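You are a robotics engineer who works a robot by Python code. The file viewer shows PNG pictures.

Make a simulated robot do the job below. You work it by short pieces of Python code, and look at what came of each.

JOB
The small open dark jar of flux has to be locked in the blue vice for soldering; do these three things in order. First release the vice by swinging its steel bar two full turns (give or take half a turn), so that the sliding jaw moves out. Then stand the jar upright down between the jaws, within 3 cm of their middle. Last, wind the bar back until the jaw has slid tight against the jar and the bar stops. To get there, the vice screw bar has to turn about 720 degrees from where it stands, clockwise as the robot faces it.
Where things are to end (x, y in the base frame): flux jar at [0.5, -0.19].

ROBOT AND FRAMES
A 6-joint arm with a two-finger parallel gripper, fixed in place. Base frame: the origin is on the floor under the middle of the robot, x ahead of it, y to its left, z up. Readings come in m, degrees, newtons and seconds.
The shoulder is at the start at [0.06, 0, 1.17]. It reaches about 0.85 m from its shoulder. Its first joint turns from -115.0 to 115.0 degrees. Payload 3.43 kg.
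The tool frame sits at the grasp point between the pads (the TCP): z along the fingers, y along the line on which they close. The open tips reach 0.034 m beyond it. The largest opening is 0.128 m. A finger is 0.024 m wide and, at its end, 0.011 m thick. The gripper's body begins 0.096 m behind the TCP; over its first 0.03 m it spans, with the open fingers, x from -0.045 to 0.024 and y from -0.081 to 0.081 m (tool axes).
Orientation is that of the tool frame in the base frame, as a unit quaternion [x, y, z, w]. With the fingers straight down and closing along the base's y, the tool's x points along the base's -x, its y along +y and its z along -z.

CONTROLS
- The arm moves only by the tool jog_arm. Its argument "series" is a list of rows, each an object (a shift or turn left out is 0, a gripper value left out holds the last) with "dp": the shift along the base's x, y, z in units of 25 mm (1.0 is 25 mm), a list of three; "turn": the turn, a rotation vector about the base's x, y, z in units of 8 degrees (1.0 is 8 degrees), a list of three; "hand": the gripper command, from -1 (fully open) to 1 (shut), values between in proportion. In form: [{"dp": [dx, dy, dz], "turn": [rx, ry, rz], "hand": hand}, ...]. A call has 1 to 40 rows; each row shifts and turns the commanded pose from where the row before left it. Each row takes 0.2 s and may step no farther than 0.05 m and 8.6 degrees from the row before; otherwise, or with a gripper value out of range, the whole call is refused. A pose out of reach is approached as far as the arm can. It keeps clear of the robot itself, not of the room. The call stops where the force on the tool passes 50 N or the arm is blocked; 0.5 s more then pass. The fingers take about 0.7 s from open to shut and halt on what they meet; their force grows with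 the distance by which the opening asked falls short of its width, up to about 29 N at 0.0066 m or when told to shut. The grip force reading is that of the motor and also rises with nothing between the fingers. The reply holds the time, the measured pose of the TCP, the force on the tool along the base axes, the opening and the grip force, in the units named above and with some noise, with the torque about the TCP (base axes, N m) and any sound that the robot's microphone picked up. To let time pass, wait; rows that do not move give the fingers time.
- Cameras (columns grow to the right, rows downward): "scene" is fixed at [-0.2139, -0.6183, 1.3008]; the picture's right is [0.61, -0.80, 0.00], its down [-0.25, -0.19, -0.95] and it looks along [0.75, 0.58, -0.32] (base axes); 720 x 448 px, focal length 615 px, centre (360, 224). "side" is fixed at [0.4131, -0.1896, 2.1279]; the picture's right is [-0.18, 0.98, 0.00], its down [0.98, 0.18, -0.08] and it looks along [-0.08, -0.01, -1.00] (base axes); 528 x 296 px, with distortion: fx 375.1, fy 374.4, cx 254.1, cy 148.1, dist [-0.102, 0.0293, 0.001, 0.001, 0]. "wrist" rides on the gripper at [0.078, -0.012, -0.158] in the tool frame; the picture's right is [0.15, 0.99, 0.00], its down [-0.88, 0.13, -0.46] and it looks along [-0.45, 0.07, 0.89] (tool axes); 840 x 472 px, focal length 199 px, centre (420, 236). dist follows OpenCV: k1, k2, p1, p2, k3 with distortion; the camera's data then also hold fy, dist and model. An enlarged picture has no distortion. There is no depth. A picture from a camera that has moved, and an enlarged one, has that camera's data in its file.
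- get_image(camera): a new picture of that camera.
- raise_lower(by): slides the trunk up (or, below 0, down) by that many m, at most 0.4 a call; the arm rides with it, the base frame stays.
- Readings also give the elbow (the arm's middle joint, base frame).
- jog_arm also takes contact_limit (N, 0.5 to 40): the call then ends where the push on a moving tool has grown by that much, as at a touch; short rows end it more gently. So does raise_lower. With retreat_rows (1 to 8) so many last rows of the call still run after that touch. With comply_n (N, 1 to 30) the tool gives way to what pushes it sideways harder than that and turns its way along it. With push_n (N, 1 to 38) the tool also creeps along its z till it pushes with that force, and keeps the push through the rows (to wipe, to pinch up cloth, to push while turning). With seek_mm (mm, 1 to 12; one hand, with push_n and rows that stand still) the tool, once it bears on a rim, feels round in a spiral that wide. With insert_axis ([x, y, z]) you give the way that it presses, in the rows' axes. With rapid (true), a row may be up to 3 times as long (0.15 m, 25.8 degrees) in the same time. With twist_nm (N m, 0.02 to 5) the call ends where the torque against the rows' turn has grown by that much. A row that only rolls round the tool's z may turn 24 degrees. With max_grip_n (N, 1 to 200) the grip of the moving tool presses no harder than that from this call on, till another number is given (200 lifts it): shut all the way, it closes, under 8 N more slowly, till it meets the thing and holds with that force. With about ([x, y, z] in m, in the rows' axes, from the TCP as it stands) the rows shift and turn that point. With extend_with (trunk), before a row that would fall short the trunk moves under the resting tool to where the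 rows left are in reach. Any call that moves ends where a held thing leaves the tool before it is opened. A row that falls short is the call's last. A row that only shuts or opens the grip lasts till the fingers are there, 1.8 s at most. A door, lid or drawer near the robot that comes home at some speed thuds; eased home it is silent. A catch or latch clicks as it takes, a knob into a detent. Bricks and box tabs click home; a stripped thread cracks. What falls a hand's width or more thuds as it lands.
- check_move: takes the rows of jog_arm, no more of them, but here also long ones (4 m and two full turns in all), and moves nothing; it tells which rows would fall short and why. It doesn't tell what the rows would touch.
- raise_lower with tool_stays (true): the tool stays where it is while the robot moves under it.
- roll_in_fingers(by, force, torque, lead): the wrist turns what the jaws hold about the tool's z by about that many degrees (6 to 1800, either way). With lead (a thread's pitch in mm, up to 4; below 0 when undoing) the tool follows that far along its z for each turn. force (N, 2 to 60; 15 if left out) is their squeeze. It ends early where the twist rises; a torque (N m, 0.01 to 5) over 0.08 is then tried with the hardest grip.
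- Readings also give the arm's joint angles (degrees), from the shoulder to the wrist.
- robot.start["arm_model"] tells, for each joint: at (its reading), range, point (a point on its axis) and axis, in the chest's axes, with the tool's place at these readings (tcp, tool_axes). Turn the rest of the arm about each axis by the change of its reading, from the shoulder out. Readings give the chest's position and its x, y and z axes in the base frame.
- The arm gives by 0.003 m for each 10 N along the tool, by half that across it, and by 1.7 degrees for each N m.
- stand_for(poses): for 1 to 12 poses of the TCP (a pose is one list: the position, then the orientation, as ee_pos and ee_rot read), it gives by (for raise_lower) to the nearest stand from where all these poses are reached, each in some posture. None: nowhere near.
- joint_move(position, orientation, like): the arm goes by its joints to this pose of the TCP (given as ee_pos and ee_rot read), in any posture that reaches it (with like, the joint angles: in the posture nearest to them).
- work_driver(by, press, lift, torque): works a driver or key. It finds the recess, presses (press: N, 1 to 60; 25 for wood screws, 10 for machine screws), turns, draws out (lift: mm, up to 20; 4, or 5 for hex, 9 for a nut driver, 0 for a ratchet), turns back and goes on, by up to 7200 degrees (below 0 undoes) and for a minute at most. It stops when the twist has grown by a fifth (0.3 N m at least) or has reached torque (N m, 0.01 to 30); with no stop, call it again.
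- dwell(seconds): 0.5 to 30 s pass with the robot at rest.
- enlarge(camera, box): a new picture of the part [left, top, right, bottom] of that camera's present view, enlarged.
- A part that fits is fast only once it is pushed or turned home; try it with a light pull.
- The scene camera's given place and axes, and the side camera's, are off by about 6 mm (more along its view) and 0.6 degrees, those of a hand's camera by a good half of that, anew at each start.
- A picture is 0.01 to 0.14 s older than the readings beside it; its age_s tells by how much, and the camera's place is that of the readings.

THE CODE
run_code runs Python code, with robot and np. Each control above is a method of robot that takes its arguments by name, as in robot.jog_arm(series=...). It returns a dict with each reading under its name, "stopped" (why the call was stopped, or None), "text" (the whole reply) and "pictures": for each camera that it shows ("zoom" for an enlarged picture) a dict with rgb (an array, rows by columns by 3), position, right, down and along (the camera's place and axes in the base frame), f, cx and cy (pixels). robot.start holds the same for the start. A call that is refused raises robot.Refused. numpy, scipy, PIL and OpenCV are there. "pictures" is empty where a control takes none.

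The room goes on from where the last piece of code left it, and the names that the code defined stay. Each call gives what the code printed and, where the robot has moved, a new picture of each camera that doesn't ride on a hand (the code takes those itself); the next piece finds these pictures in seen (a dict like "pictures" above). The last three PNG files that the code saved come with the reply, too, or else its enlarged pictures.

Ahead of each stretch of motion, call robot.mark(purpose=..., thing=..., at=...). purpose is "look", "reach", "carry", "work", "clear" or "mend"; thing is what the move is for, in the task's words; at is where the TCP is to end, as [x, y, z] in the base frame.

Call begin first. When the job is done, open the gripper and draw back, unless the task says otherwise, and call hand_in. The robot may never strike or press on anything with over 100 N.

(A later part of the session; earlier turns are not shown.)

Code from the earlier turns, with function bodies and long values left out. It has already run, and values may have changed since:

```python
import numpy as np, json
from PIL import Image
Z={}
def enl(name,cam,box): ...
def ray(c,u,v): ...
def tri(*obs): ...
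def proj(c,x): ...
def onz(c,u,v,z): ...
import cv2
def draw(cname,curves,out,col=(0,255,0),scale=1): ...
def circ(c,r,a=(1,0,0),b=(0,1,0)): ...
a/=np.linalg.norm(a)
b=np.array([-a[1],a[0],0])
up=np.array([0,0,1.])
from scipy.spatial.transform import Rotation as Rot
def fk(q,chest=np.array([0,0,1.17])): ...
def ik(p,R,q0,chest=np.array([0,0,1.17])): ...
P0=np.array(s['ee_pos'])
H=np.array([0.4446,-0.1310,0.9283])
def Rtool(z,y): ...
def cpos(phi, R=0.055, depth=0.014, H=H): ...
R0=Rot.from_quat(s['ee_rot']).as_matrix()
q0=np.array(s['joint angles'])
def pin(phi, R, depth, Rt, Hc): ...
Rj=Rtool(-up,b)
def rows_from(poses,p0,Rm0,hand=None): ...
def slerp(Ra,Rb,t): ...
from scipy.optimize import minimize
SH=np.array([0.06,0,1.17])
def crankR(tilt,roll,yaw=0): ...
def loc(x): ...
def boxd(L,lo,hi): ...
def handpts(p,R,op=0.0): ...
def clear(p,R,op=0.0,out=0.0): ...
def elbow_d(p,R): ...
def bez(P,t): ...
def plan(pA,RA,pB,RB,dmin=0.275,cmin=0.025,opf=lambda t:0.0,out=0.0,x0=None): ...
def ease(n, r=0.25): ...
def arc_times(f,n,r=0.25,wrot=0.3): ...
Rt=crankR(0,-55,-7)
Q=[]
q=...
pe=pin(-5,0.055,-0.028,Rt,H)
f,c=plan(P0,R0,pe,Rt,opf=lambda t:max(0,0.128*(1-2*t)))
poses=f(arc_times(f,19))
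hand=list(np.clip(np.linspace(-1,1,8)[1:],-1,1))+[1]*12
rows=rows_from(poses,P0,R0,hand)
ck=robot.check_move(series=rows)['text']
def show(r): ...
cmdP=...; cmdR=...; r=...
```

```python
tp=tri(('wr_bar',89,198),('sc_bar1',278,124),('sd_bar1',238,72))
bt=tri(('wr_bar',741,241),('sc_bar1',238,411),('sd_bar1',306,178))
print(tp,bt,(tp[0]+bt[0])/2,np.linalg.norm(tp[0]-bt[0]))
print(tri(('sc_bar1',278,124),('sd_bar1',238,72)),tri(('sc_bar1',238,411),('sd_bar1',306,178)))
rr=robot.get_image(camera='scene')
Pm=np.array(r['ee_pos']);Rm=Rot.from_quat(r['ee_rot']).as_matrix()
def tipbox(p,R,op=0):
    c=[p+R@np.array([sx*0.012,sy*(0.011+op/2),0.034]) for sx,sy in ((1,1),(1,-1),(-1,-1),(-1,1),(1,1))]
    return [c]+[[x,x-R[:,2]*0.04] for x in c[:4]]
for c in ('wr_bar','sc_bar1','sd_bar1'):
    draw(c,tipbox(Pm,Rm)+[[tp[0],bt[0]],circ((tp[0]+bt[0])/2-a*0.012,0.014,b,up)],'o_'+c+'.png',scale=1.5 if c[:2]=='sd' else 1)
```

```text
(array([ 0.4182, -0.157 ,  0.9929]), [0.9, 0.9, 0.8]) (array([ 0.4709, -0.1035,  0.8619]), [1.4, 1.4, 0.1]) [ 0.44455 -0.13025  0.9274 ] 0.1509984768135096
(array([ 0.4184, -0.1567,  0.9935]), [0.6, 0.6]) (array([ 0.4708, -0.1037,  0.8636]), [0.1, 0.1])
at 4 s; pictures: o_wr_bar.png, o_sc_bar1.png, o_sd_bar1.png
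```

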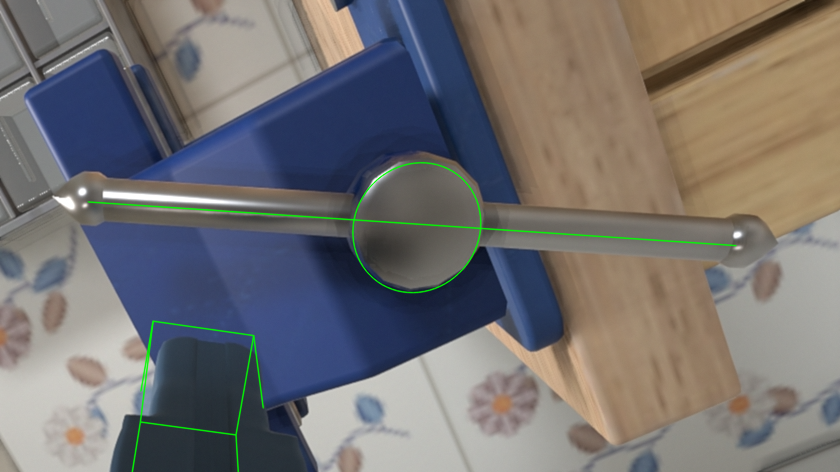

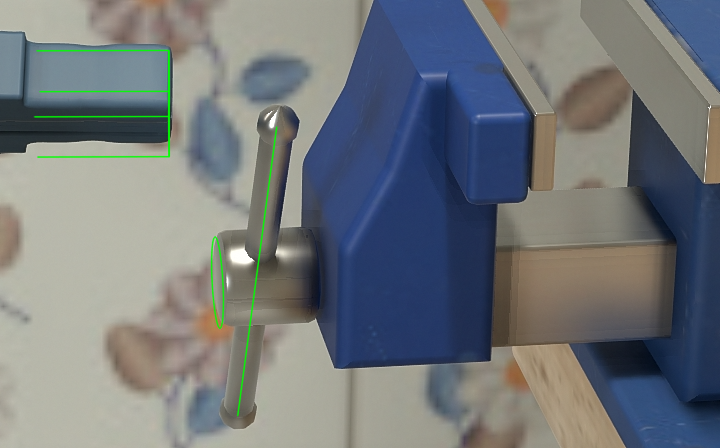

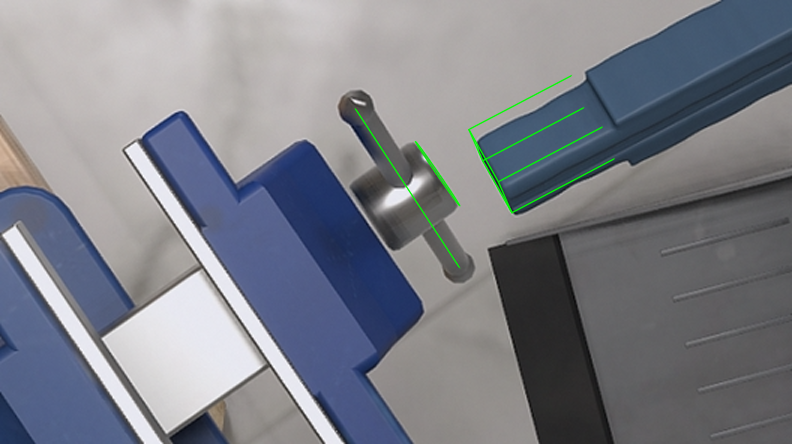

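```python
H=np.array([0.4440,-0.1305,0.9262])
RC=0.056
poses=[]
for ph,d in ((-5,-0.024),(-5,-0.014),(-4.5,-0.003),(-3,0.006),(1,0.011),(8,0.012)):
    poses.append((pin(ph,RC,d,Rt,H),Rt))
for ph in np.linspace(8,100,10)[1:]:
    poses.append((pin(ph,RC,0.012,Rt,H),Rt))
robot.mark(purpose='work',thing='steel bar of the vice',at=poses[-1][0].tolist())
r=robot.jog_arm(series=rows_from(poses,cmdP,cmdR),contact_limit=25)
print(r['text']);cmdP,cmdR=poses[-1]
print('err',(np.array(r['ee_pos'])-cmdP).round(4))
enl('sc_bar2','scene',[320,230,460,325])
enl('sd_bar2','side',[225,170,313,220])
```

```text
t: 10.2
ee_pos: [0.3904, -0.1542, 0.9161]
ee_rot: [-0.02, 0.707, -0.569, 0.419]
ft_force: [0.7, -0.2, 1.3]
moment: [-0.03, -0.01, -0.01]
gripper_width: 0.0001
gripper_force: 22.5
joint angles: [-14.3, 77.6, 0.0, 131.3, -111.0, 101.1, 151.7]
elbow: [0.3473, 0.0749, 1.1995]
joints allow a turn about the tool's z of: [20.0, -320.0]
trunk travel left (down, up): [-0.85, 0.14]
chest position: [-0.0002, -0.0006, 1.1699]
chest axes: [[1.0, 0.0, 0.0], [0.0, 1.0, -0.0001], [0.0, 0.0001, 1.0]]
err [-0.001  -0.0022 -0.0004]
sc_bar2 (448, 720, 3) {'f': 2902.3, 'cx': 218.5, 'cy': -28.3}
sd_bar2 (296, 528, 3) {'f': 2200.7, 'cx': 175.8, 'cy': -128.6}
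at 10 s; pictures: scene, side, sc_bar2.png, sd_bar2.png
```

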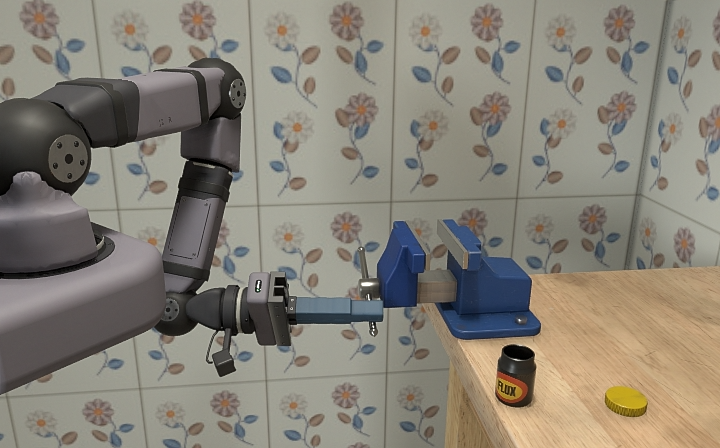

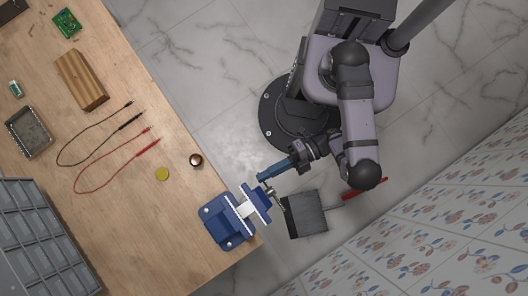

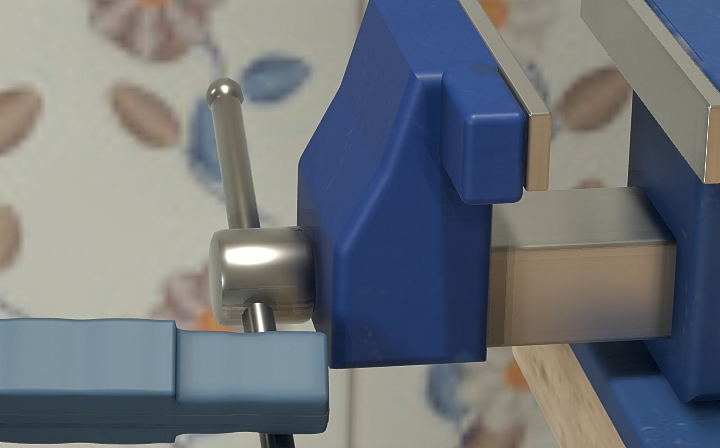

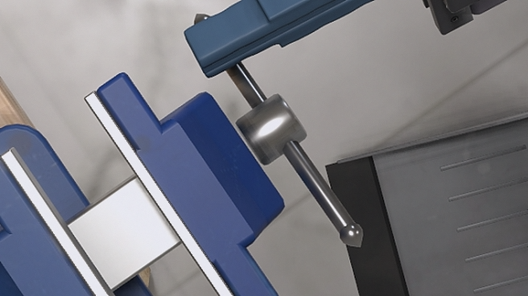

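```python
def shift(n1,n2,box,m=60):
    A=cv2.cvtColor(Z[n1]['rgb'],cv2.COLOR_RGB2GRAY).astype(np.float32);B=cv2.cvtColor(Z[n2]['rgb'],cv2.COLOR_RGB2GRAY).astype(np.float32)
    l,t,rr_,bb=box;T=A[t:bb,l:rr_]
    l2,t2=max(0,l-m),max(0,t-m)
    M=cv2.matchTemplate(B[t2:bb+m,l2:rr_+m],T,cv2.TM_CCOEFF_NORMED);j,i=np.unravel_index(M.argmax(),M.shape)
    sub=lambda u,v,w:0.5*(u-w)/(u-2*v+w)
    return np.array([l2+i-l+sub(*M[j,i-1:i+2]),t2+j-t+sub(*M[j-1:j+2,i])]).round(2),M.max()
sh=shift('sc_bar1','sc_bar2',(430,70,552,186));print(sh)
X=np.array([0.4449,-0.233,1.0]);ppm=(proj('sc_bar1',X-a*0.001)-proj('sc_bar1',X));print(ppm)
out=sh[0]@ppm/(ppm@ppm)
e2=tri(('sc_bar2',225,94),('sd_bar2',351,235));print(e2)
def barang(x,Hc=np.array([0.4446,-0.1302,0.9285])): d=x-Hc;return np.degrees(np.arctan2(-d@b,d[2]))
ang=barang(e2[0])+180;print('bar',ang,'out mm',out,'lead',out/(ang-30)*360)
```

```text
(array([-5.02,  0.12]), np.float32(0.9947576))
[-3.48615838  0.17203508]
(array([ 0.4914, -0.0823,  0.9635]), [0.4, 0.4])
bar 117.59588289251437 out mm 1.4381768357198976 lead 5.910593554887358
at 10 s; pictures: none, as the robot has not moved
```

```python
LEAD=0.006
def Hat(ph,off=18): return H-a*LEAD*(ph+off-30)/360
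phs=100+ease(40,0.08)*(732-100)
poses=[(pin(ph,RC,0.0125,Rt,Hat(ph)),Rt) for ph in phs]
rows=rows_from(poses,cmdP,cmdR)
print(np.diff(phs).max());ck=robot.check_move(series=rows)['text'];print(ck)
if ck.startswith('every'):
    robot.mark(purpose='work',thing='steel bar of the vice',at=poses[-1][0].tolist())
    r=robot.jog_arm(series=rows)
    print(r['text']);cmdP,cmdR=poses[-1]
    print('err',(np.array(r['ee_pos'])-cmdP).round(4))
    enl('sc_bar3','scene',[320,230,460,325])
    enl('sd_bar3','side',[225,170,313,220])
    sh=shift('sc_bar1','sc_bar3',(430,70,552,186));print(sh,sh[0]@ppm/(ppm@ppm))
```

```text
16.758517484750996
every row is in reach
t: 18.6
ee_pos: [0.4158, -0.1141, 0.983]
ee_rot: [-0.018, 0.708, -0.568, 0.42]
ft_force: [1.4, 0.3, 0.2]
moment: [0.0, 0.01, 0.06]
gripper_width: 0.0001
gripper_force: 22.8
joint angles: [-22.5, 61.2, 0.0, 136.8, -104.8, 94.7, 142.4]
elbow: [0.3166, 0.1063, 1.2824]
joints allow a turn about the tool's z of: [30.0, -310.0]
trunk travel left (down, up): [-0.85, 0.14]
chest position: [0.0001, -0.0007, 1.1699]
chest axes: [[1.0, 0.0, -0.0003], [0.0, 1.0, 0.0], [0.0003, 0.0, 1.0]]
err [ 0.0017 -0.0009  0.002 ]
sc_bar3 (448, 720, 3) {'f': 2902.3, 'cx': 218.5, 'cy': -28.3}
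sd_bar3 (296, 528, 3) {'f': 2200.7, 'cx': 175.8, 'cy': -128.6}
(array([-41.7 ,   1.24]), np.float32(0.9731501)) 11.95004243156464
at 19 s; pictures: scene, side, sc_bar3.png, sd_bar3.png
```

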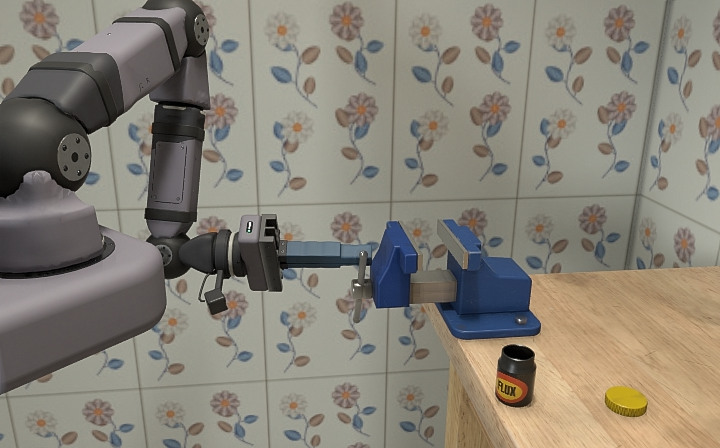

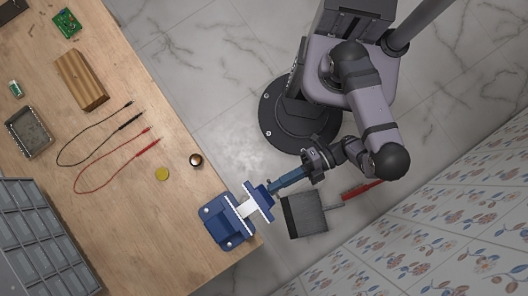

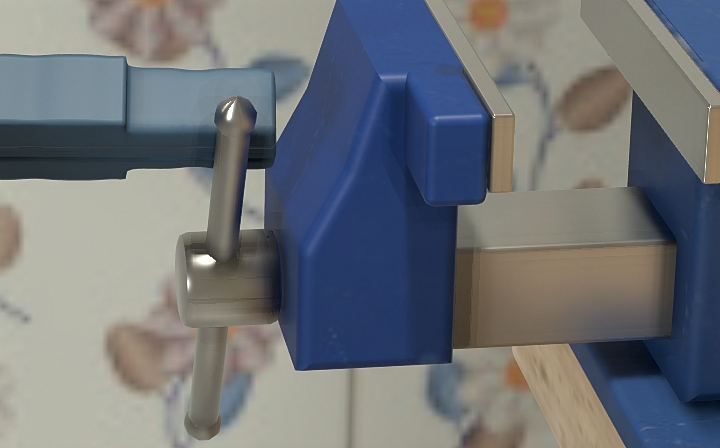

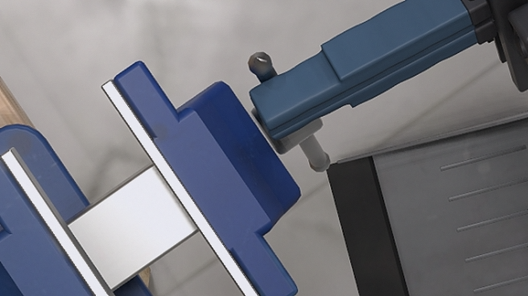

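```python
def handpts(p,R,op=0.0,held=False):
    pts=[]
    for z in (0.034,0.02,0.005,-0.01,-0.04,-0.065,-0.09):
        for sx in (-0.012,0,0.012):
            for sy in (-1,1):
                pts.append([sx,sy*(op/2+(0.011 if z>-0.005 else 0.02)),z])
    for z in (-0.096,-0.16):
        for sx in (-0.045,0.03):
            for sy in (-0.085,-0.04,0,0.04,0.085): pts.append([sx,sy,z])
    for sy in (-0.04,0.02): pts.append([0.1,sy,-0.15])
    if held:
        for t in np.arange(0,6.28,0.785):
            for z in (0.045,0.02,0): pts.append([0.022*np.cos(t),0.022*np.sin(t),z])
    return p+np.array(pts)@R.T
BAR=[26.0];JARPOS=[np.array([0.388,-0.385,0.9375])]
def clear(p,R,op=0.0,out=0.012,held=False):
    L=loc(handpts(p,R,op,held))
    u=np.array([0,-np.sin(np.radians(BAR[0])),np.cos(np.radians(BAR[0]))]);c=np.array([-out,0,0])
    tt=np.clip((L-c)@u,-0.078,0.078);dbar=np.linalg.norm(L-c-np.outer(tt,u),axis=1)-0.006
    d=[dbar,boxd(L,[-0.013-out,-0.015,-0.015],[0.02,0.015,0.015]),boxd(L,[0.019-out,-0.04,-0.03],[0.07,0.04,0.045]),boxd(L,[0.04-out,-0.072,0],[0.25,0.072,0.08]),boxd(L,[0.08,-0.08,-0.05],[0.25,0.08,0.02]), boxd(L,[0.09,-2,-1],[1,0.13,-0.047])]
    if JARPOS[0] is not None and not held:
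        j=loc(JARPOS[0]);d.append(boxd(L,j-[0.022,0.022,0.06],j+[0.022,0.022,0]))
    return np.min(d)
def plan2(pA,RA,dA,pB,RB,dB,dmin=0.275,cmin=0.03,opf=lambda t:0.0,out=0.012,held=False,t0=0.15,t1=0.9):
    rv=Rot.from_matrix(RB@RA.T).as_rotvec()
    A=np.r_[pA,0,0,0];B=np.r_[pB,rv];A1=A+np.r_[dA,0,0,0];B1=B+np.r_[dB,0,0,0]
    ts=np.linspace(0,1,31)
    def curve(x,t): return bez([A,A1,*x.reshape(2,6),B1,B],t)
    def cost(x):
        C=curve(x,ts);Rs=Rot.from_rotvec(C[:,3:]).as_matrix()@RA
        W=C*np.array([1,1,1,.17,.17,.17])
        c=30*np.sum(np.diff(W,axis=0)**2)+0.01*30**3*np.sum(np.diff(W,2,axis=0)**2)
        for t,p,R in zip(ts[1:-1],C[1:-1,:3],Rs[1:-1]):
            c+=300*max(0,dmin-elbow_d(p,R))**2
            if t0<=t<=t1: c+=300*max(0,cmin-clear(p,R,opf(t),out,held))**2
        return c
    x0=np.r_[A+(B-A)/3,A+2*(B-A)/3];x0[2]+=0.1;x0[8]+=0.1
    r=minimize(cost,x0,method='BFGS',options={'maxiter':60})
    def f(t):
        C=curve(r.x,np.atleast_1d(t));return list(zip(C[:,:3],Rot.from_rotvec(C[:,3:]).as_matrix()@RA))
    return f,r.fun
OPJ=0.075
pj=np.array([0.388,-0.385,1.0])
opf=lambda t:OPJ*np.clip((t-0.5)/0.3,0,1)
f,c=plan2(cmdP,cmdR,-a*0.03+b*0.025+up*0.02,pj,Rj,up*0.03,opf=opf,t0=0.2,dmin=0.272)
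ts=arc_times(f,26,0.22);poses=f(ts);q=np.array(r['joint angles'])
for t,(p,R) in zip(ts,poses):
    q,e=ik(p,R,q);print(round(t,2),p.round(3),q.round(),round(clear(p,R,opf(t)),3),round(elbow_d(p,R),3))
hand=[1-2*opf(t)/0.128 for t in ts]
rows=rows_from(poses,cmdP,cmdR,hand)
print(max(np.linalg.norm(r['turn'])*8 for r in rows),max(np.linalg.norm(r['dp'])*25 for r in rows))
print(robot.check_move(series=rows)['text'])
```

```text
0.02 [ 0.414 -0.11   0.984] [ -24.   61.    0.  137. -103.   94.  142.] 0.0 0.287
0.05 [ 0.413 -0.109  0.992] [ -24.   58.    0.  137. -102.   92.  140.] 0.002 0.284
0.09 [ 0.412 -0.112  1.004] [ -24.   54.    0.  138. -100.   90.  138.] 0.005 0.279
0.13 [ 0.411 -0.119  1.018] [-23.  48.   0. 139. -99.  87. 134.] 0.006 0.275
0.16 [ 0.41  -0.129  1.032] [-21.  42.   0. 140. -97.  83. 129.] 0.012 0.272
0.2 [ 0.409 -0.14   1.045] [-19.  36.   0. 140. -95.  80. 124.] 0.025 0.272
0.24 [ 0.407 -0.152  1.057] [-16.  31.   0. 139. -93.  76. 118.] 0.03 0.274
0.28 [ 0.406 -0.165  1.067] [-13.  26.   0. 138. -91.  72. 112.] 0.036 0.278
0.31 [ 0.405 -0.179  1.074] [ -9.  22.   0. 137. -88.  68. 106.] 0.041 0.285
0.36 [ 0.404 -0.193  1.078] [ -5.  18.   0. 136. -85.  64. 101.] 0.045 0.292
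0.4 [ 0.403 -0.207  1.079] [ -1.  16.   0. 134. -82.  59.  95.] 0.048 0.3
0.44 [ 0.402 -0.221  1.076] [  3.  14.   0. 132. -79.  55.  89.] 0.051 0.308
0.48 [ 0.401 -0.235  1.071] [  8.  13.   0. 130. -76.  50.  83.] 0.053 0.316
0.53 [ 0.4   -0.248  1.064] [ 13.  13.   0. 128. -72.  45.  77.] 0.052 0.325
0.57 [ 0.399 -0.261  1.056] [ 17.  13.   0. 126. -66.  40.  69.] 0.047 0.334
0.61 [ 0.398 -0.274  1.047] [ 22.  14.   0. 123. -59.  36.  60.] 0.043 0.346
0.65 [ 0.397 -0.287  1.038] [ 27.  16.   0. 120. -50.  33.  49.] 0.042 0.359
0.69 [ 0.396 -0.3    1.03 ] [ 31.  18.   0. 117. -39.  33.  37.] 0.043 0.375
0.72 [ 0.395 -0.314  1.023] [ 35.  21.   0. 112. -28.  34.  24.] 0.046 0.394
0.76 [ 0.393 -0.328  1.018] [ 39.  24.   0. 107. -18.  37.  14.] 0.05 0.415
0.81 [ 0.392 -0.342  1.013] [ 42.  28.   0. 100. -11.  42.   6.] 0.047 0.438
0.85 [ 0.391 -0.356  1.01 ] [45. 32.  0. 94. -6. 47.  1.] 0.042 0.462
0.89 [ 0.39  -0.368  1.008] [47. 35.  0. 87. -3. 53. -2.] 0.041 0.483
0.93 [ 0.389 -0.378  1.006] [49. 39.  0. 81. -1. 58. -4.] 0.041 0.5
0.97 [ 0.388 -0.384  1.003] [49. 41.  0. 78. -0. 61. -4.] 0.041 0.511
1.0 [ 0.388 -0.385  1.   ] [50. 42.  0. 77. -0. 61. -4.] 0.039 0.512
4.971332250697605 17.596372666397322
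every row is in reach
at 19 s; pictures: scene, side
```

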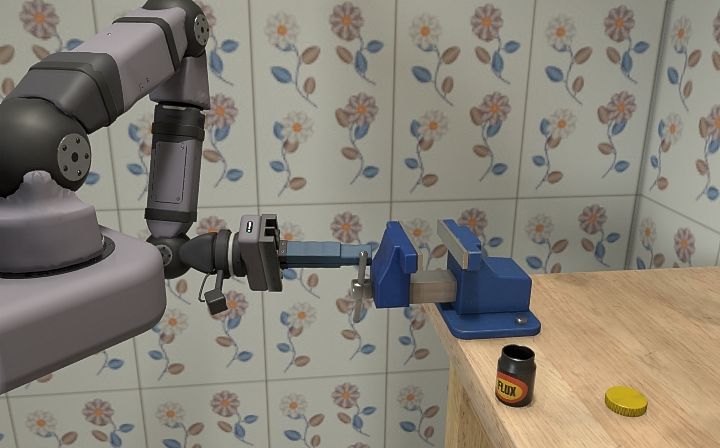

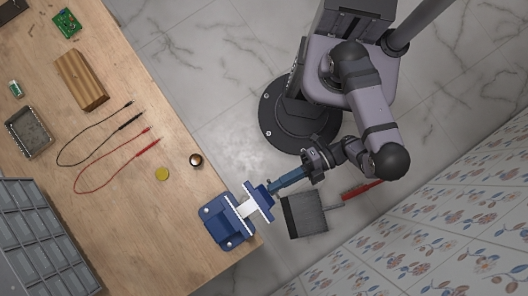

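```python
f,c=plan2(cmdP,cmdR,-a*0.045+b*0.05+up*0.015,pj,Rj,up*0.03,opf=opf,t0=0.14,dmin=0.272,cmin=0.025)
ts=arc_times(f,23,0.22);poses=f(ts);q=np.array(r['joint angles'])
cl=[]
for t,(p,R) in zip(ts,poses):
    q,e=ik(p,R,q);cl.append(clear(p,R,opf(t)));print(round(t,2),p.round(3),q.round(),round(cl[-1],3))
hand=[1-2*opf(t)/0.128 for t in ts]
rows=rows_from(poses,cmdP,cmdR,hand)
ck=robot.check_move(series=rows)['text'];print(ck)
if ck.startswith('every') and min(cl[3:])>0.011:
    robot.mark(purpose='reach',thing='flux jar',at=pj.tolist())
    r=robot.jog_arm(series=rows);print(r['text'])
    cmdP,cmdR=poses[-1]
    print('err',(np.array(r['ee_pos'])-cmdP).round(4))
    enl('wr_j2','wrist',[330,150,510,251])
    enl('sc_j2','scene',[440,290,600,420])
```

```text
0.02 [ 0.415 -0.108  0.983] [ -24.   61.    0.  136. -103.   94.  142.] 0.002
0.06 [ 0.417 -0.101  0.991] [ -26.   58.    0.  137. -101.   91.  139.] 0.006
0.11 [ 0.42  -0.1    1.005] [ -26.   51.    0.  138. -100.   87.  135.] 0.013
0.16 [ 0.423 -0.105  1.021] [-25.  44.   0. 139. -98.  83. 130.] 0.021
0.21 [ 0.424 -0.115  1.036] [-22.  36.   0. 140. -97.  77. 124.] 0.025
0.26 [ 0.425 -0.128  1.049] [-19.  29.   0. 140. -95.  72. 117.] 0.025
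0.31 [ 0.423 -0.142  1.058] [-15.  23.   0. 139. -93.  67. 111.] 0.026
0.36 [ 0.42  -0.159  1.063] [-10.  19.   0. 139. -91.  61. 105.] 0.028
0.41 [ 0.416 -0.176  1.065] [ -5.  15.   0. 138. -88.  56.  98.] 0.028
0.46 [ 0.411 -0.193  1.064] [  0.  12.   0. 137. -85.  50.  92.] 0.026
0.5 [ 0.405 -0.211  1.061] [  6.  11.   0. 135. -80.  45.  85.] 0.028
0.55 [ 0.4   -0.228  1.056] [ 12.  10.   0. 133. -75.  40.  77.] 0.03
0.59 [ 0.395 -0.246  1.049] [ 17.  10.   0. 130. -68.  35.  67.] 0.033
0.63 [ 0.391 -0.264  1.043] [ 23.  12.   0. 127. -58.  32.  56.] 0.037
0.67 [ 0.387 -0.281  1.036] [ 28.  14.   0. 123. -47.  31.  42.] 0.041
0.71 [ 0.385 -0.298  1.03 ] [ 33.  17.   0. 118. -34.  32.  29.] 0.045
0.75 [ 0.383 -0.316  1.025] [ 37.  20.   0. 112. -24.  35.  17.] 0.051
0.8 [ 0.383 -0.333  1.02 ] [ 41.  24.   0. 105. -15.  40.   8.] 0.057
0.84 [ 0.383 -0.35   1.015] [44. 29.  0. 97. -9. 46.  2.] 0.05
0.88 [ 0.385 -0.365  1.012] [47. 34.  0. 90. -4. 52. -2.] 0.046
0.93 [ 0.386 -0.376  1.008] [48. 38.  0. 83. -2. 57. -4.] 0.044
0.97 [ 0.388 -0.383  1.004] [49. 41.  0. 78. -0. 61. -4.] 0.042
1.0 [ 0.388 -0.385  1.   ] [50. 42.  0. 77. -0. 61. -4.] 0.039
every row is in reach
t: 23.6
ee_pos: [0.3897, -0.3853, 0.9993]
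ee_rot: [0.382, 0.924, -0.001, 0.002]
ft_force: [0.4, -0.6, 0.1]
moment: [0.02, 0.0, 0.0]
gripper_width: 0.0749
gripper_force: 0.1
joint angles: [49.5, 41.8, 0.0, 77.4, 0.0, 60.6, -4.5]
elbow: [0.2058, -0.1686, 1.3672]
joints allow a turn about the tool's z of: [170.0, -160.0]
trunk travel left (down, up): [-0.85, 0.14]
chest position: [-0.0003, -0.0007, 1.1699]
chest axes: [[1.0, 0.0, 0.0001], [0.0, 1.0, 0.0], [-0.0001, 0.0, 1.0]]
err [ 0.0017 -0.0003 -0.0007]
wr_j2 (472, 840, 3) {'f': 929.4, 'cx': 420.0, 'cy': 401.7}
sc_j2 (448, 720, 3) {'f': 2120.9, 'cx': -191.4, 'cy': -227.4}
at 24 s; pictures: scene, side, wr_j2.png, sc_j2.png
```

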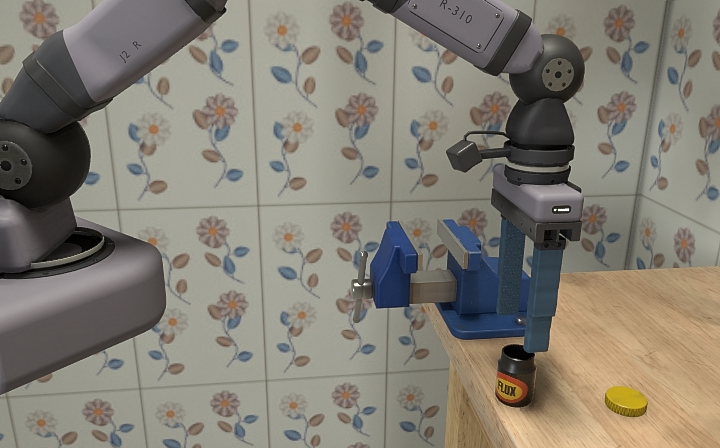

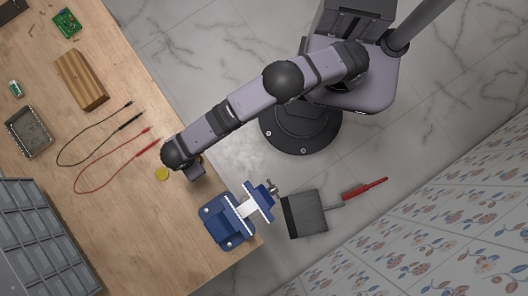

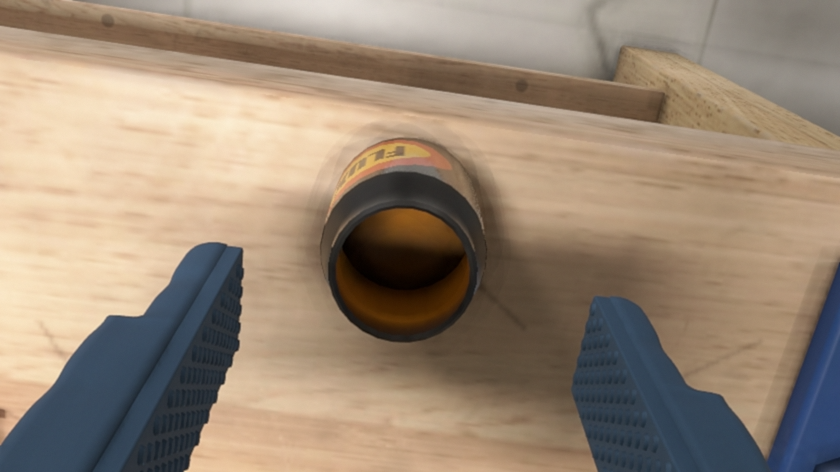

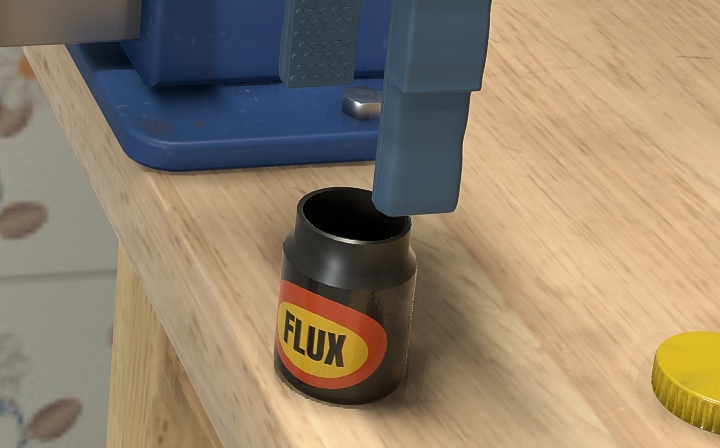

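```python
Pm=np.array(r['ee_pos']);Rm=Rot.from_quat(r['ee_rot']).as_matrix()
jt2=tri(('wr_j2',402,273),('sc_j2',354,215),('sd_jar',255,148));print(jt2)
print(tri(('wr_j2',402,273),('sc_j2',354,215)))
J=jt2[0]
def fing(p,R,op):
    o=[]
    for sy in (1,-1):
        c=[p+R@np.array([sx*0.012,sy*(op/2+ty),0.034]) for sx,ty in ((1,0),(1,0.011),(-1,0.011),(-1,0),(1,0))]
        o+=[c]+[[x,x-R[:,2]*0.03] for x in (c[0],c[3])]
    return o
for c in ('wr_j2','sc_j2'):
    draw(c,fing(Pm,Rm,0.0749)+[circ(J,0.0183),circ(J-[0,0,0.015],0.0215),circ(J-[0,0,0.060],0.0215)],'o_'+c+'.png')
```

```text
(array([ 0.3884, -0.3862,  0.9397]), [1.3, 0.4, 1.1])
(array([ 0.387 , -0.3866,  0.9408]), [0.2, 0.2])
at 24 s; pictures: o_wr_j2.png, o_sc_j2.png
```

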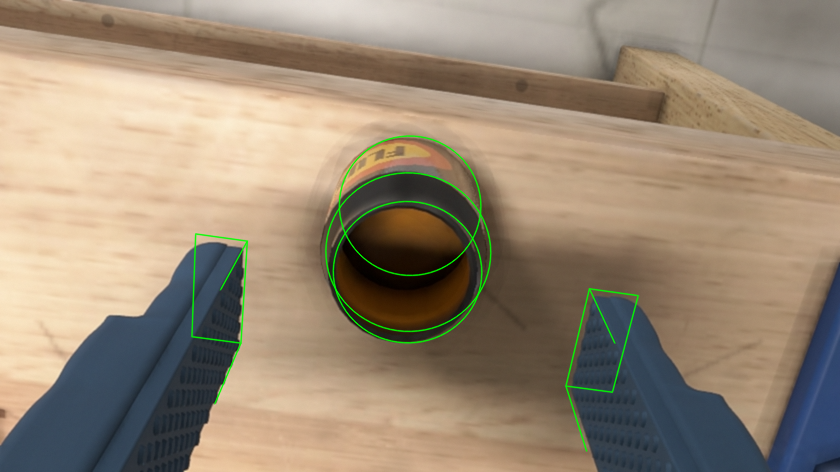

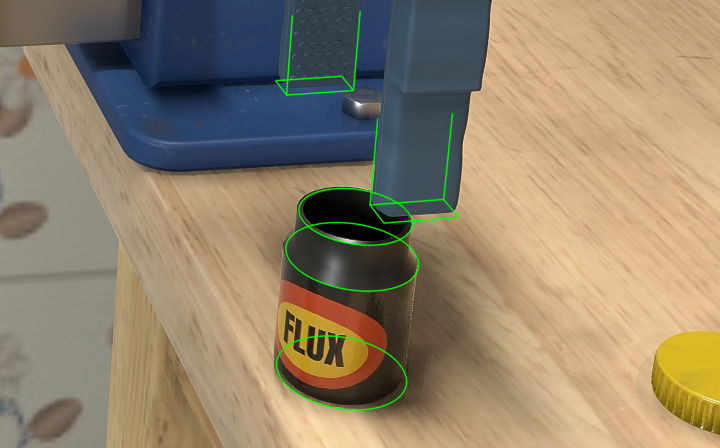

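```python
pg=np.array([0.3860,-0.3858,0.9235])
poses=[(cmdP+(pg-cmdP)*t,Rj) for t in ease(7,0.35)]
rows=rows_from(poses,cmdP,cmdR)+[{'hand':1}]
robot.mark(purpose='reach',thing='flux jar',at=pg.tolist())
r=robot.jog_arm(series=rows,max_grip_n=15);print(r['text'])
cmdP,cmdR=poses[-1]
print('err',(np.array(r['ee_pos'])-cmdP).round(4))
enl('wr_j3','wrist',[330,170,510,271])
enl('sc_j3','scene',[440,290,600,420])
enl('sd_v3','side',[215,172,303,232])
```

```text
t: 27.0
ee_pos: [0.3856, -0.3853, 0.9237]
ee_rot: [0.382, 0.924, -0.001, 0.002]
ft_force: [-0.2, -0.3, 0.9]
moment: [0.02, -0.04, 0.0]
gripper_width: 0.0425
gripper_force: 13.9
joint angles: [49.8, 48.8, 0.0, 80.5, 0.0, 50.5, -4.8]
elbow: [0.2209, -0.1887, 1.3374]
joints allow a turn about the tool's z of: [170.0, -160.0]
trunk travel left (down, up): [-0.85, 0.14]
chest position: [-0.0002, -0.0007, 1.1699]
chest axes: [[1.0, 0.0, 0.0], [0.0, 1.0, 0.0], [0.0, 0.0, 1.0]]
err [-0.0004  0.0005  0.0002]
wr_j3 (472, 840, 3) {'f': 929.4, 'cx': 420.0, 'cy': 308.3}
sc_j3 (448, 720, 3) {'f': 2120.9, 'cx': -191.4, 'cy': -227.4}
sd_v3 (296, 528, 3) {'f': 1832.3, 'cx': 240.0, 'cy': -117.1}
at 27 s; pictures: scene, side, wr_j3.png, sc_j3.png, sd_v3.png
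```

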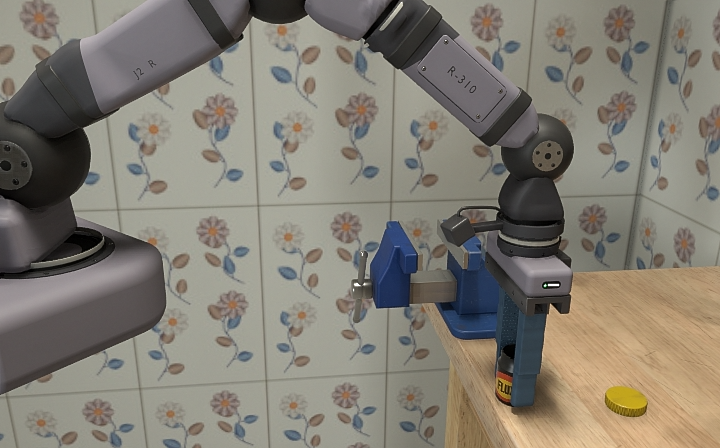

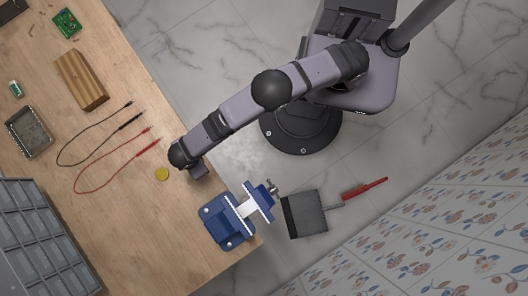

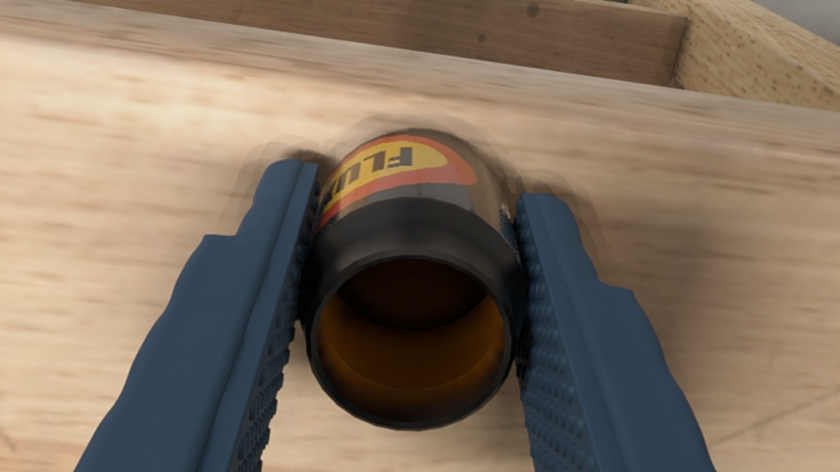

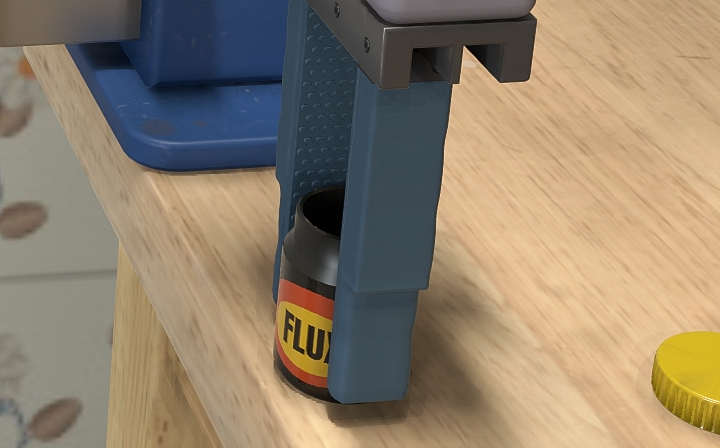

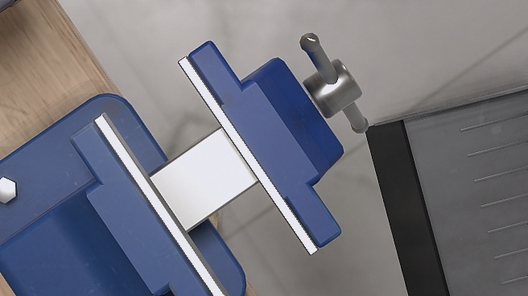

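```python
JARPOS[0]=None
ph_=np.array([0.5055,-0.1940,1.068])
ctrl=[cmdP,cmdP+up*0.12,cmdP+(ph_-cmdP)*[0.15,0.15,0]+up*0.185,ph_+up*0.03-b*0.02,ph_]
f=lambda t:[(p,Rj) for p in bez(ctrl,np.atleast_1d(t))]
poses=f(arc_times(f,18,0.3))
print([round(clear(p,R,0.043,held=True),3) for p,R in poses])
rows=rows_from(poses,cmdP,cmdR)
ck=robot.check_move(series=rows)['text'];print(ck)
if ck.startswith('every') and min(clear(p,R,0.043,held=True) for p,R in poses[3:])>0.014:
    robot.mark(purpose='carry',thing='flux jar',at=ph_.tolist())
    r=robot.jog_arm(series=rows);print(r['text'])
    cmdP,cmdR=poses[-1]
    print('err',(np.array(r['ee_pos'])-cmdP).round(4))
    enl('wr_j4','wrist',[320,135,520,260])
    enl('sc_j4','scene',[360,170,520,310])
```

```text
[np.float64(0.003), np.float64(0.013), np.float64(0.029), np.float64(0.049), np.float64(0.072), np.float64(0.094), np.float64(0.089), np.float64(0.075), np.float64(0.061), np.float64(0.05), np.float64(0.039), np.float64(0.036), np.float64(0.037), np.float64(0.035), np.float64(0.031), np.float64(0.025), np.float64(0.019), np.float64(0.017)]
every row is in reach
t: 30.9
ee_pos: [0.5062, -0.1944, 1.069]
ee_rot: [0.384, 0.923, 0.0, 0.0]
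ft_force: [1.1, -0.8, -0.3]
moment: [0.0, 0.03, 0.03]
gripper_width: 0.0423
gripper_force: 14.2
joint angles: [23.6, 33.2, 0.0, 78.3, 0.1, 68.5, 21.5]
elbow: [0.2334, -0.0792, 1.3995]
joints allow a turn about the tool's z of: [150.0, -190.0]
trunk travel left (down, up): [-0.85, 0.14]
chest position: [-0.0001, -0.0008, 1.1699]
chest axes: [[1.0, 0.0, -0.0001], [0.0, 1.0, 0.0001], [0.0001, -0.0001, 1.0]]
err [ 0.0007 -0.0004  0.001 ]
wr_j4 (472, 840, 3) {'f': 752.0, 'cx': 420.0, 'cy': 381.4}
sc_j4 (448, 720, 3) {'f': 1969.4, 'cx': 104.0, 'cy': 172.8}
at 31 s; pictures: scene, side, wr_j4.png, sc_j4.png
```

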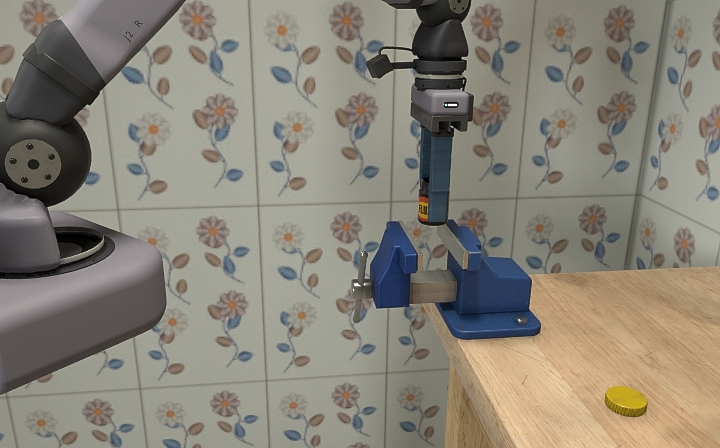

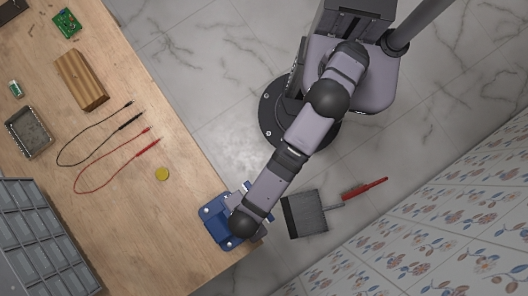

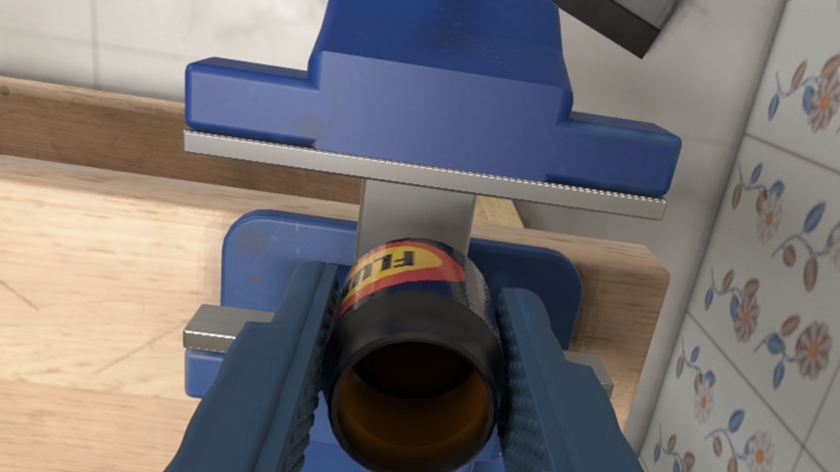

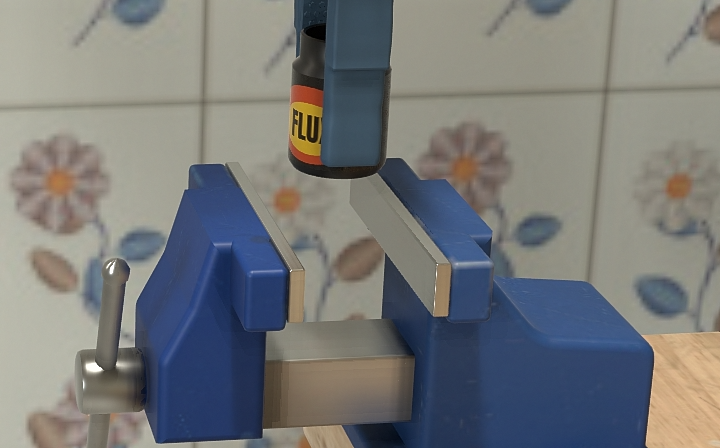

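```python
Pm=np.array(r['ee_pos']);Rm=Rot.from_quat(r['ee_rot']).as_matrix()
sn=tri(('wr_j4',184,151),('sc_j4',304,269));sf=tri(('wr_j4',662,219),('sc_j4',238,163));fn=tri(('wr_j4',184,331),('sc_j4',437,264))
print(sn,sf,fn)
for n,x in (('sn',sn[0]),('sf',sf[0]),('fn',fn[0])): print(n,'a,b rel TCP',((x-Pm)@a).round(4),((x-Pm)@b).round(4))
for u,v in ((365,179),(475,195)):
    x=onz('wr_j4',u,v,0.944);print('slide edge b',((x-Pm)@b).round(4))
jr=onz('wr_j4',413,409,Pm[2]+0.0155);print('jar rim a,b',((jr-Pm)@a).round(4),((jr-Pm)@b).round(4))
Jc=Pm+[0,0,0.0155]
for c in ('wr_j4','sc_j4'):
    draw(c,fing(Pm,Rm,0.043)+[circ(Jc,0.0183),circ(Jc-[0,0,0.015],0.0215),circ(Jc-[0,0,0.060],0.0215),circ(np.r_[Pm[:2],1.006],0.0215),circ(np.r_[Pm[:2],0.944],0.0215)],'o_'+c+'.png')
```

```text
(array([ 0.4359, -0.2248,  1.0072]), [0.8, 0.8]) (array([ 0.535 , -0.1257,  1.0075]), [1.4, 1.4]) (array([ 0.4758, -0.2648,  1.0064]), [0.7, 0.7])
sn a,b rel TCP -0.028 -0.0713
sf a,b rel TCP -0.0284 0.0689
fn a,b rel TCP 0.0285 -0.0712
slide edge b -0.0218
slide edge b 0.0198
jar rim a,b 0.0021 -0.0003
at 31 s; pictures: o_wr_j4.png, o_sc_j4.png
```

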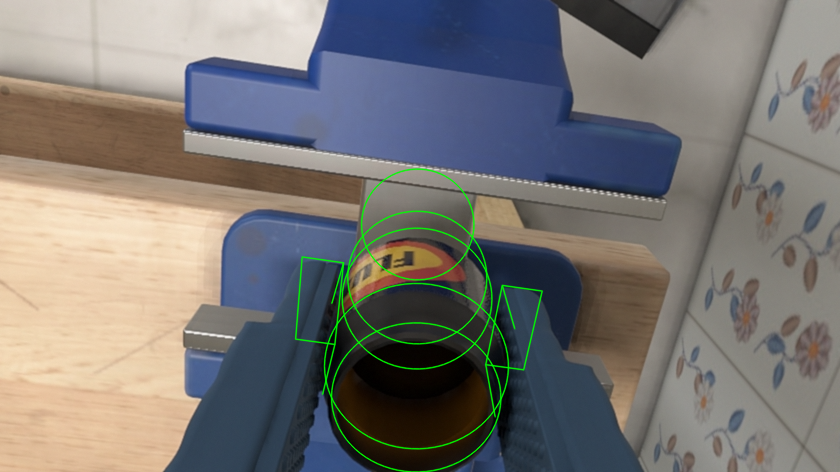

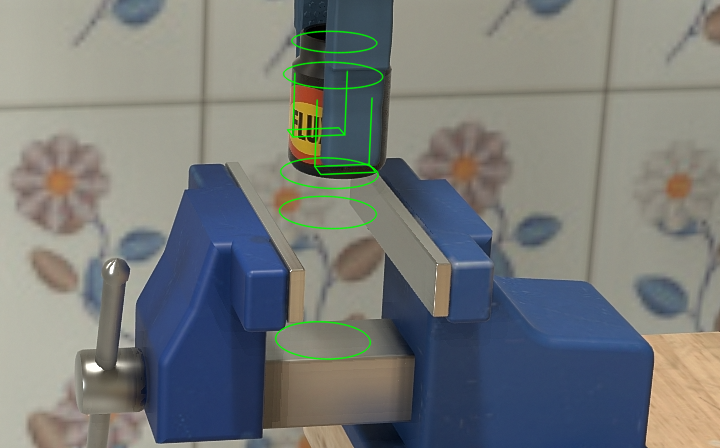

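```python
pl=cmdP-a*0.002-b*0.0007;pl[2]=0.996
ts=ease(8,0.35)
poses=[(np.r_[(cmdP+(pl-cmdP)*min(1,t*4))[:2],cmdP[2]+(pl[2]-cmdP[2])*t],Rj) for t in ts]
robot.mark(purpose='carry',thing='flux jar',at=[pl[0],pl[1],0.987])
r=robot.jog_arm(series=rows_from(poses,cmdP,cmdR));show(r);cmdP,cmdR=poses[-1]
if r['stopped'] is None and np.linalg.norm(r['ft_force'])<4:
    r=robot.jog_arm(series=[{'dp':[0,0,-0.08]}]*9,contact_limit=3);print(r['text'])
enl('wr_j5','wrist',[320,135,520,260])
enl('sc_j5','scene',[380,210,490,310])
```

```text
{'stopped': None, 't': 32.8, 'ee_pos': [0.5037, -0.193, 0.9963], 'ee_rot': [0.382, 0.924, 0.001, -0.001], 'ft_force': [-0.1, -0.1, -2.1], 'moment': [0.01, 0.02, -0.02], 'gripper_width': 0.0423, 'gripper_force': 13.9, 'joint angles': [23.6, 38.2, 0.0, 84.6, 0.1, 57.3, 21.4], 'chest position': [-0.0001, -0.0007, 1.1699]}
t: 34.8
ee_pos: [0.5034, -0.1944, 0.9854]
ee_rot: [0.382, 0.924, 0.001, -0.001]
ft_force: [0.3, -1.0, -0.6]
moment: [-0.03, -0.03, 0.0]
gripper_width: 0.0423
gripper_force: 14.3
joint angles: [23.7, 39.2, 0.0, 85.0, 0.1, 55.9, 21.3]
elbow: [0.2553, -0.0884, 1.3782]
joints allow a turn about the tool's z of: [150.0, -190.0]
trunk travel left (down, up): [-0.85, 0.14]
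chest position: [-0.0003, -0.0007, 1.1699]
chest axes: [[1.0, 0.0, 0.0001], [0.0, 1.0, 0.0], [-0.0001, 0.0, 1.0]]
stopped in row 8: the force on the tool changed by as much as was asked; the commanded pose now lies on the row's line, as far along as the tool got
wr_j5 (472, 840, 3) {'f': 752.0, 'cx': 420.0, 'cy': 381.4}
sc_j5 (448, 720, 3) {'f': 2757.1, 'cx': 24.0, 'cy': 62.7}
at 35 s; pictures: scene, side, wr_j5.png, sc_j5.png
```

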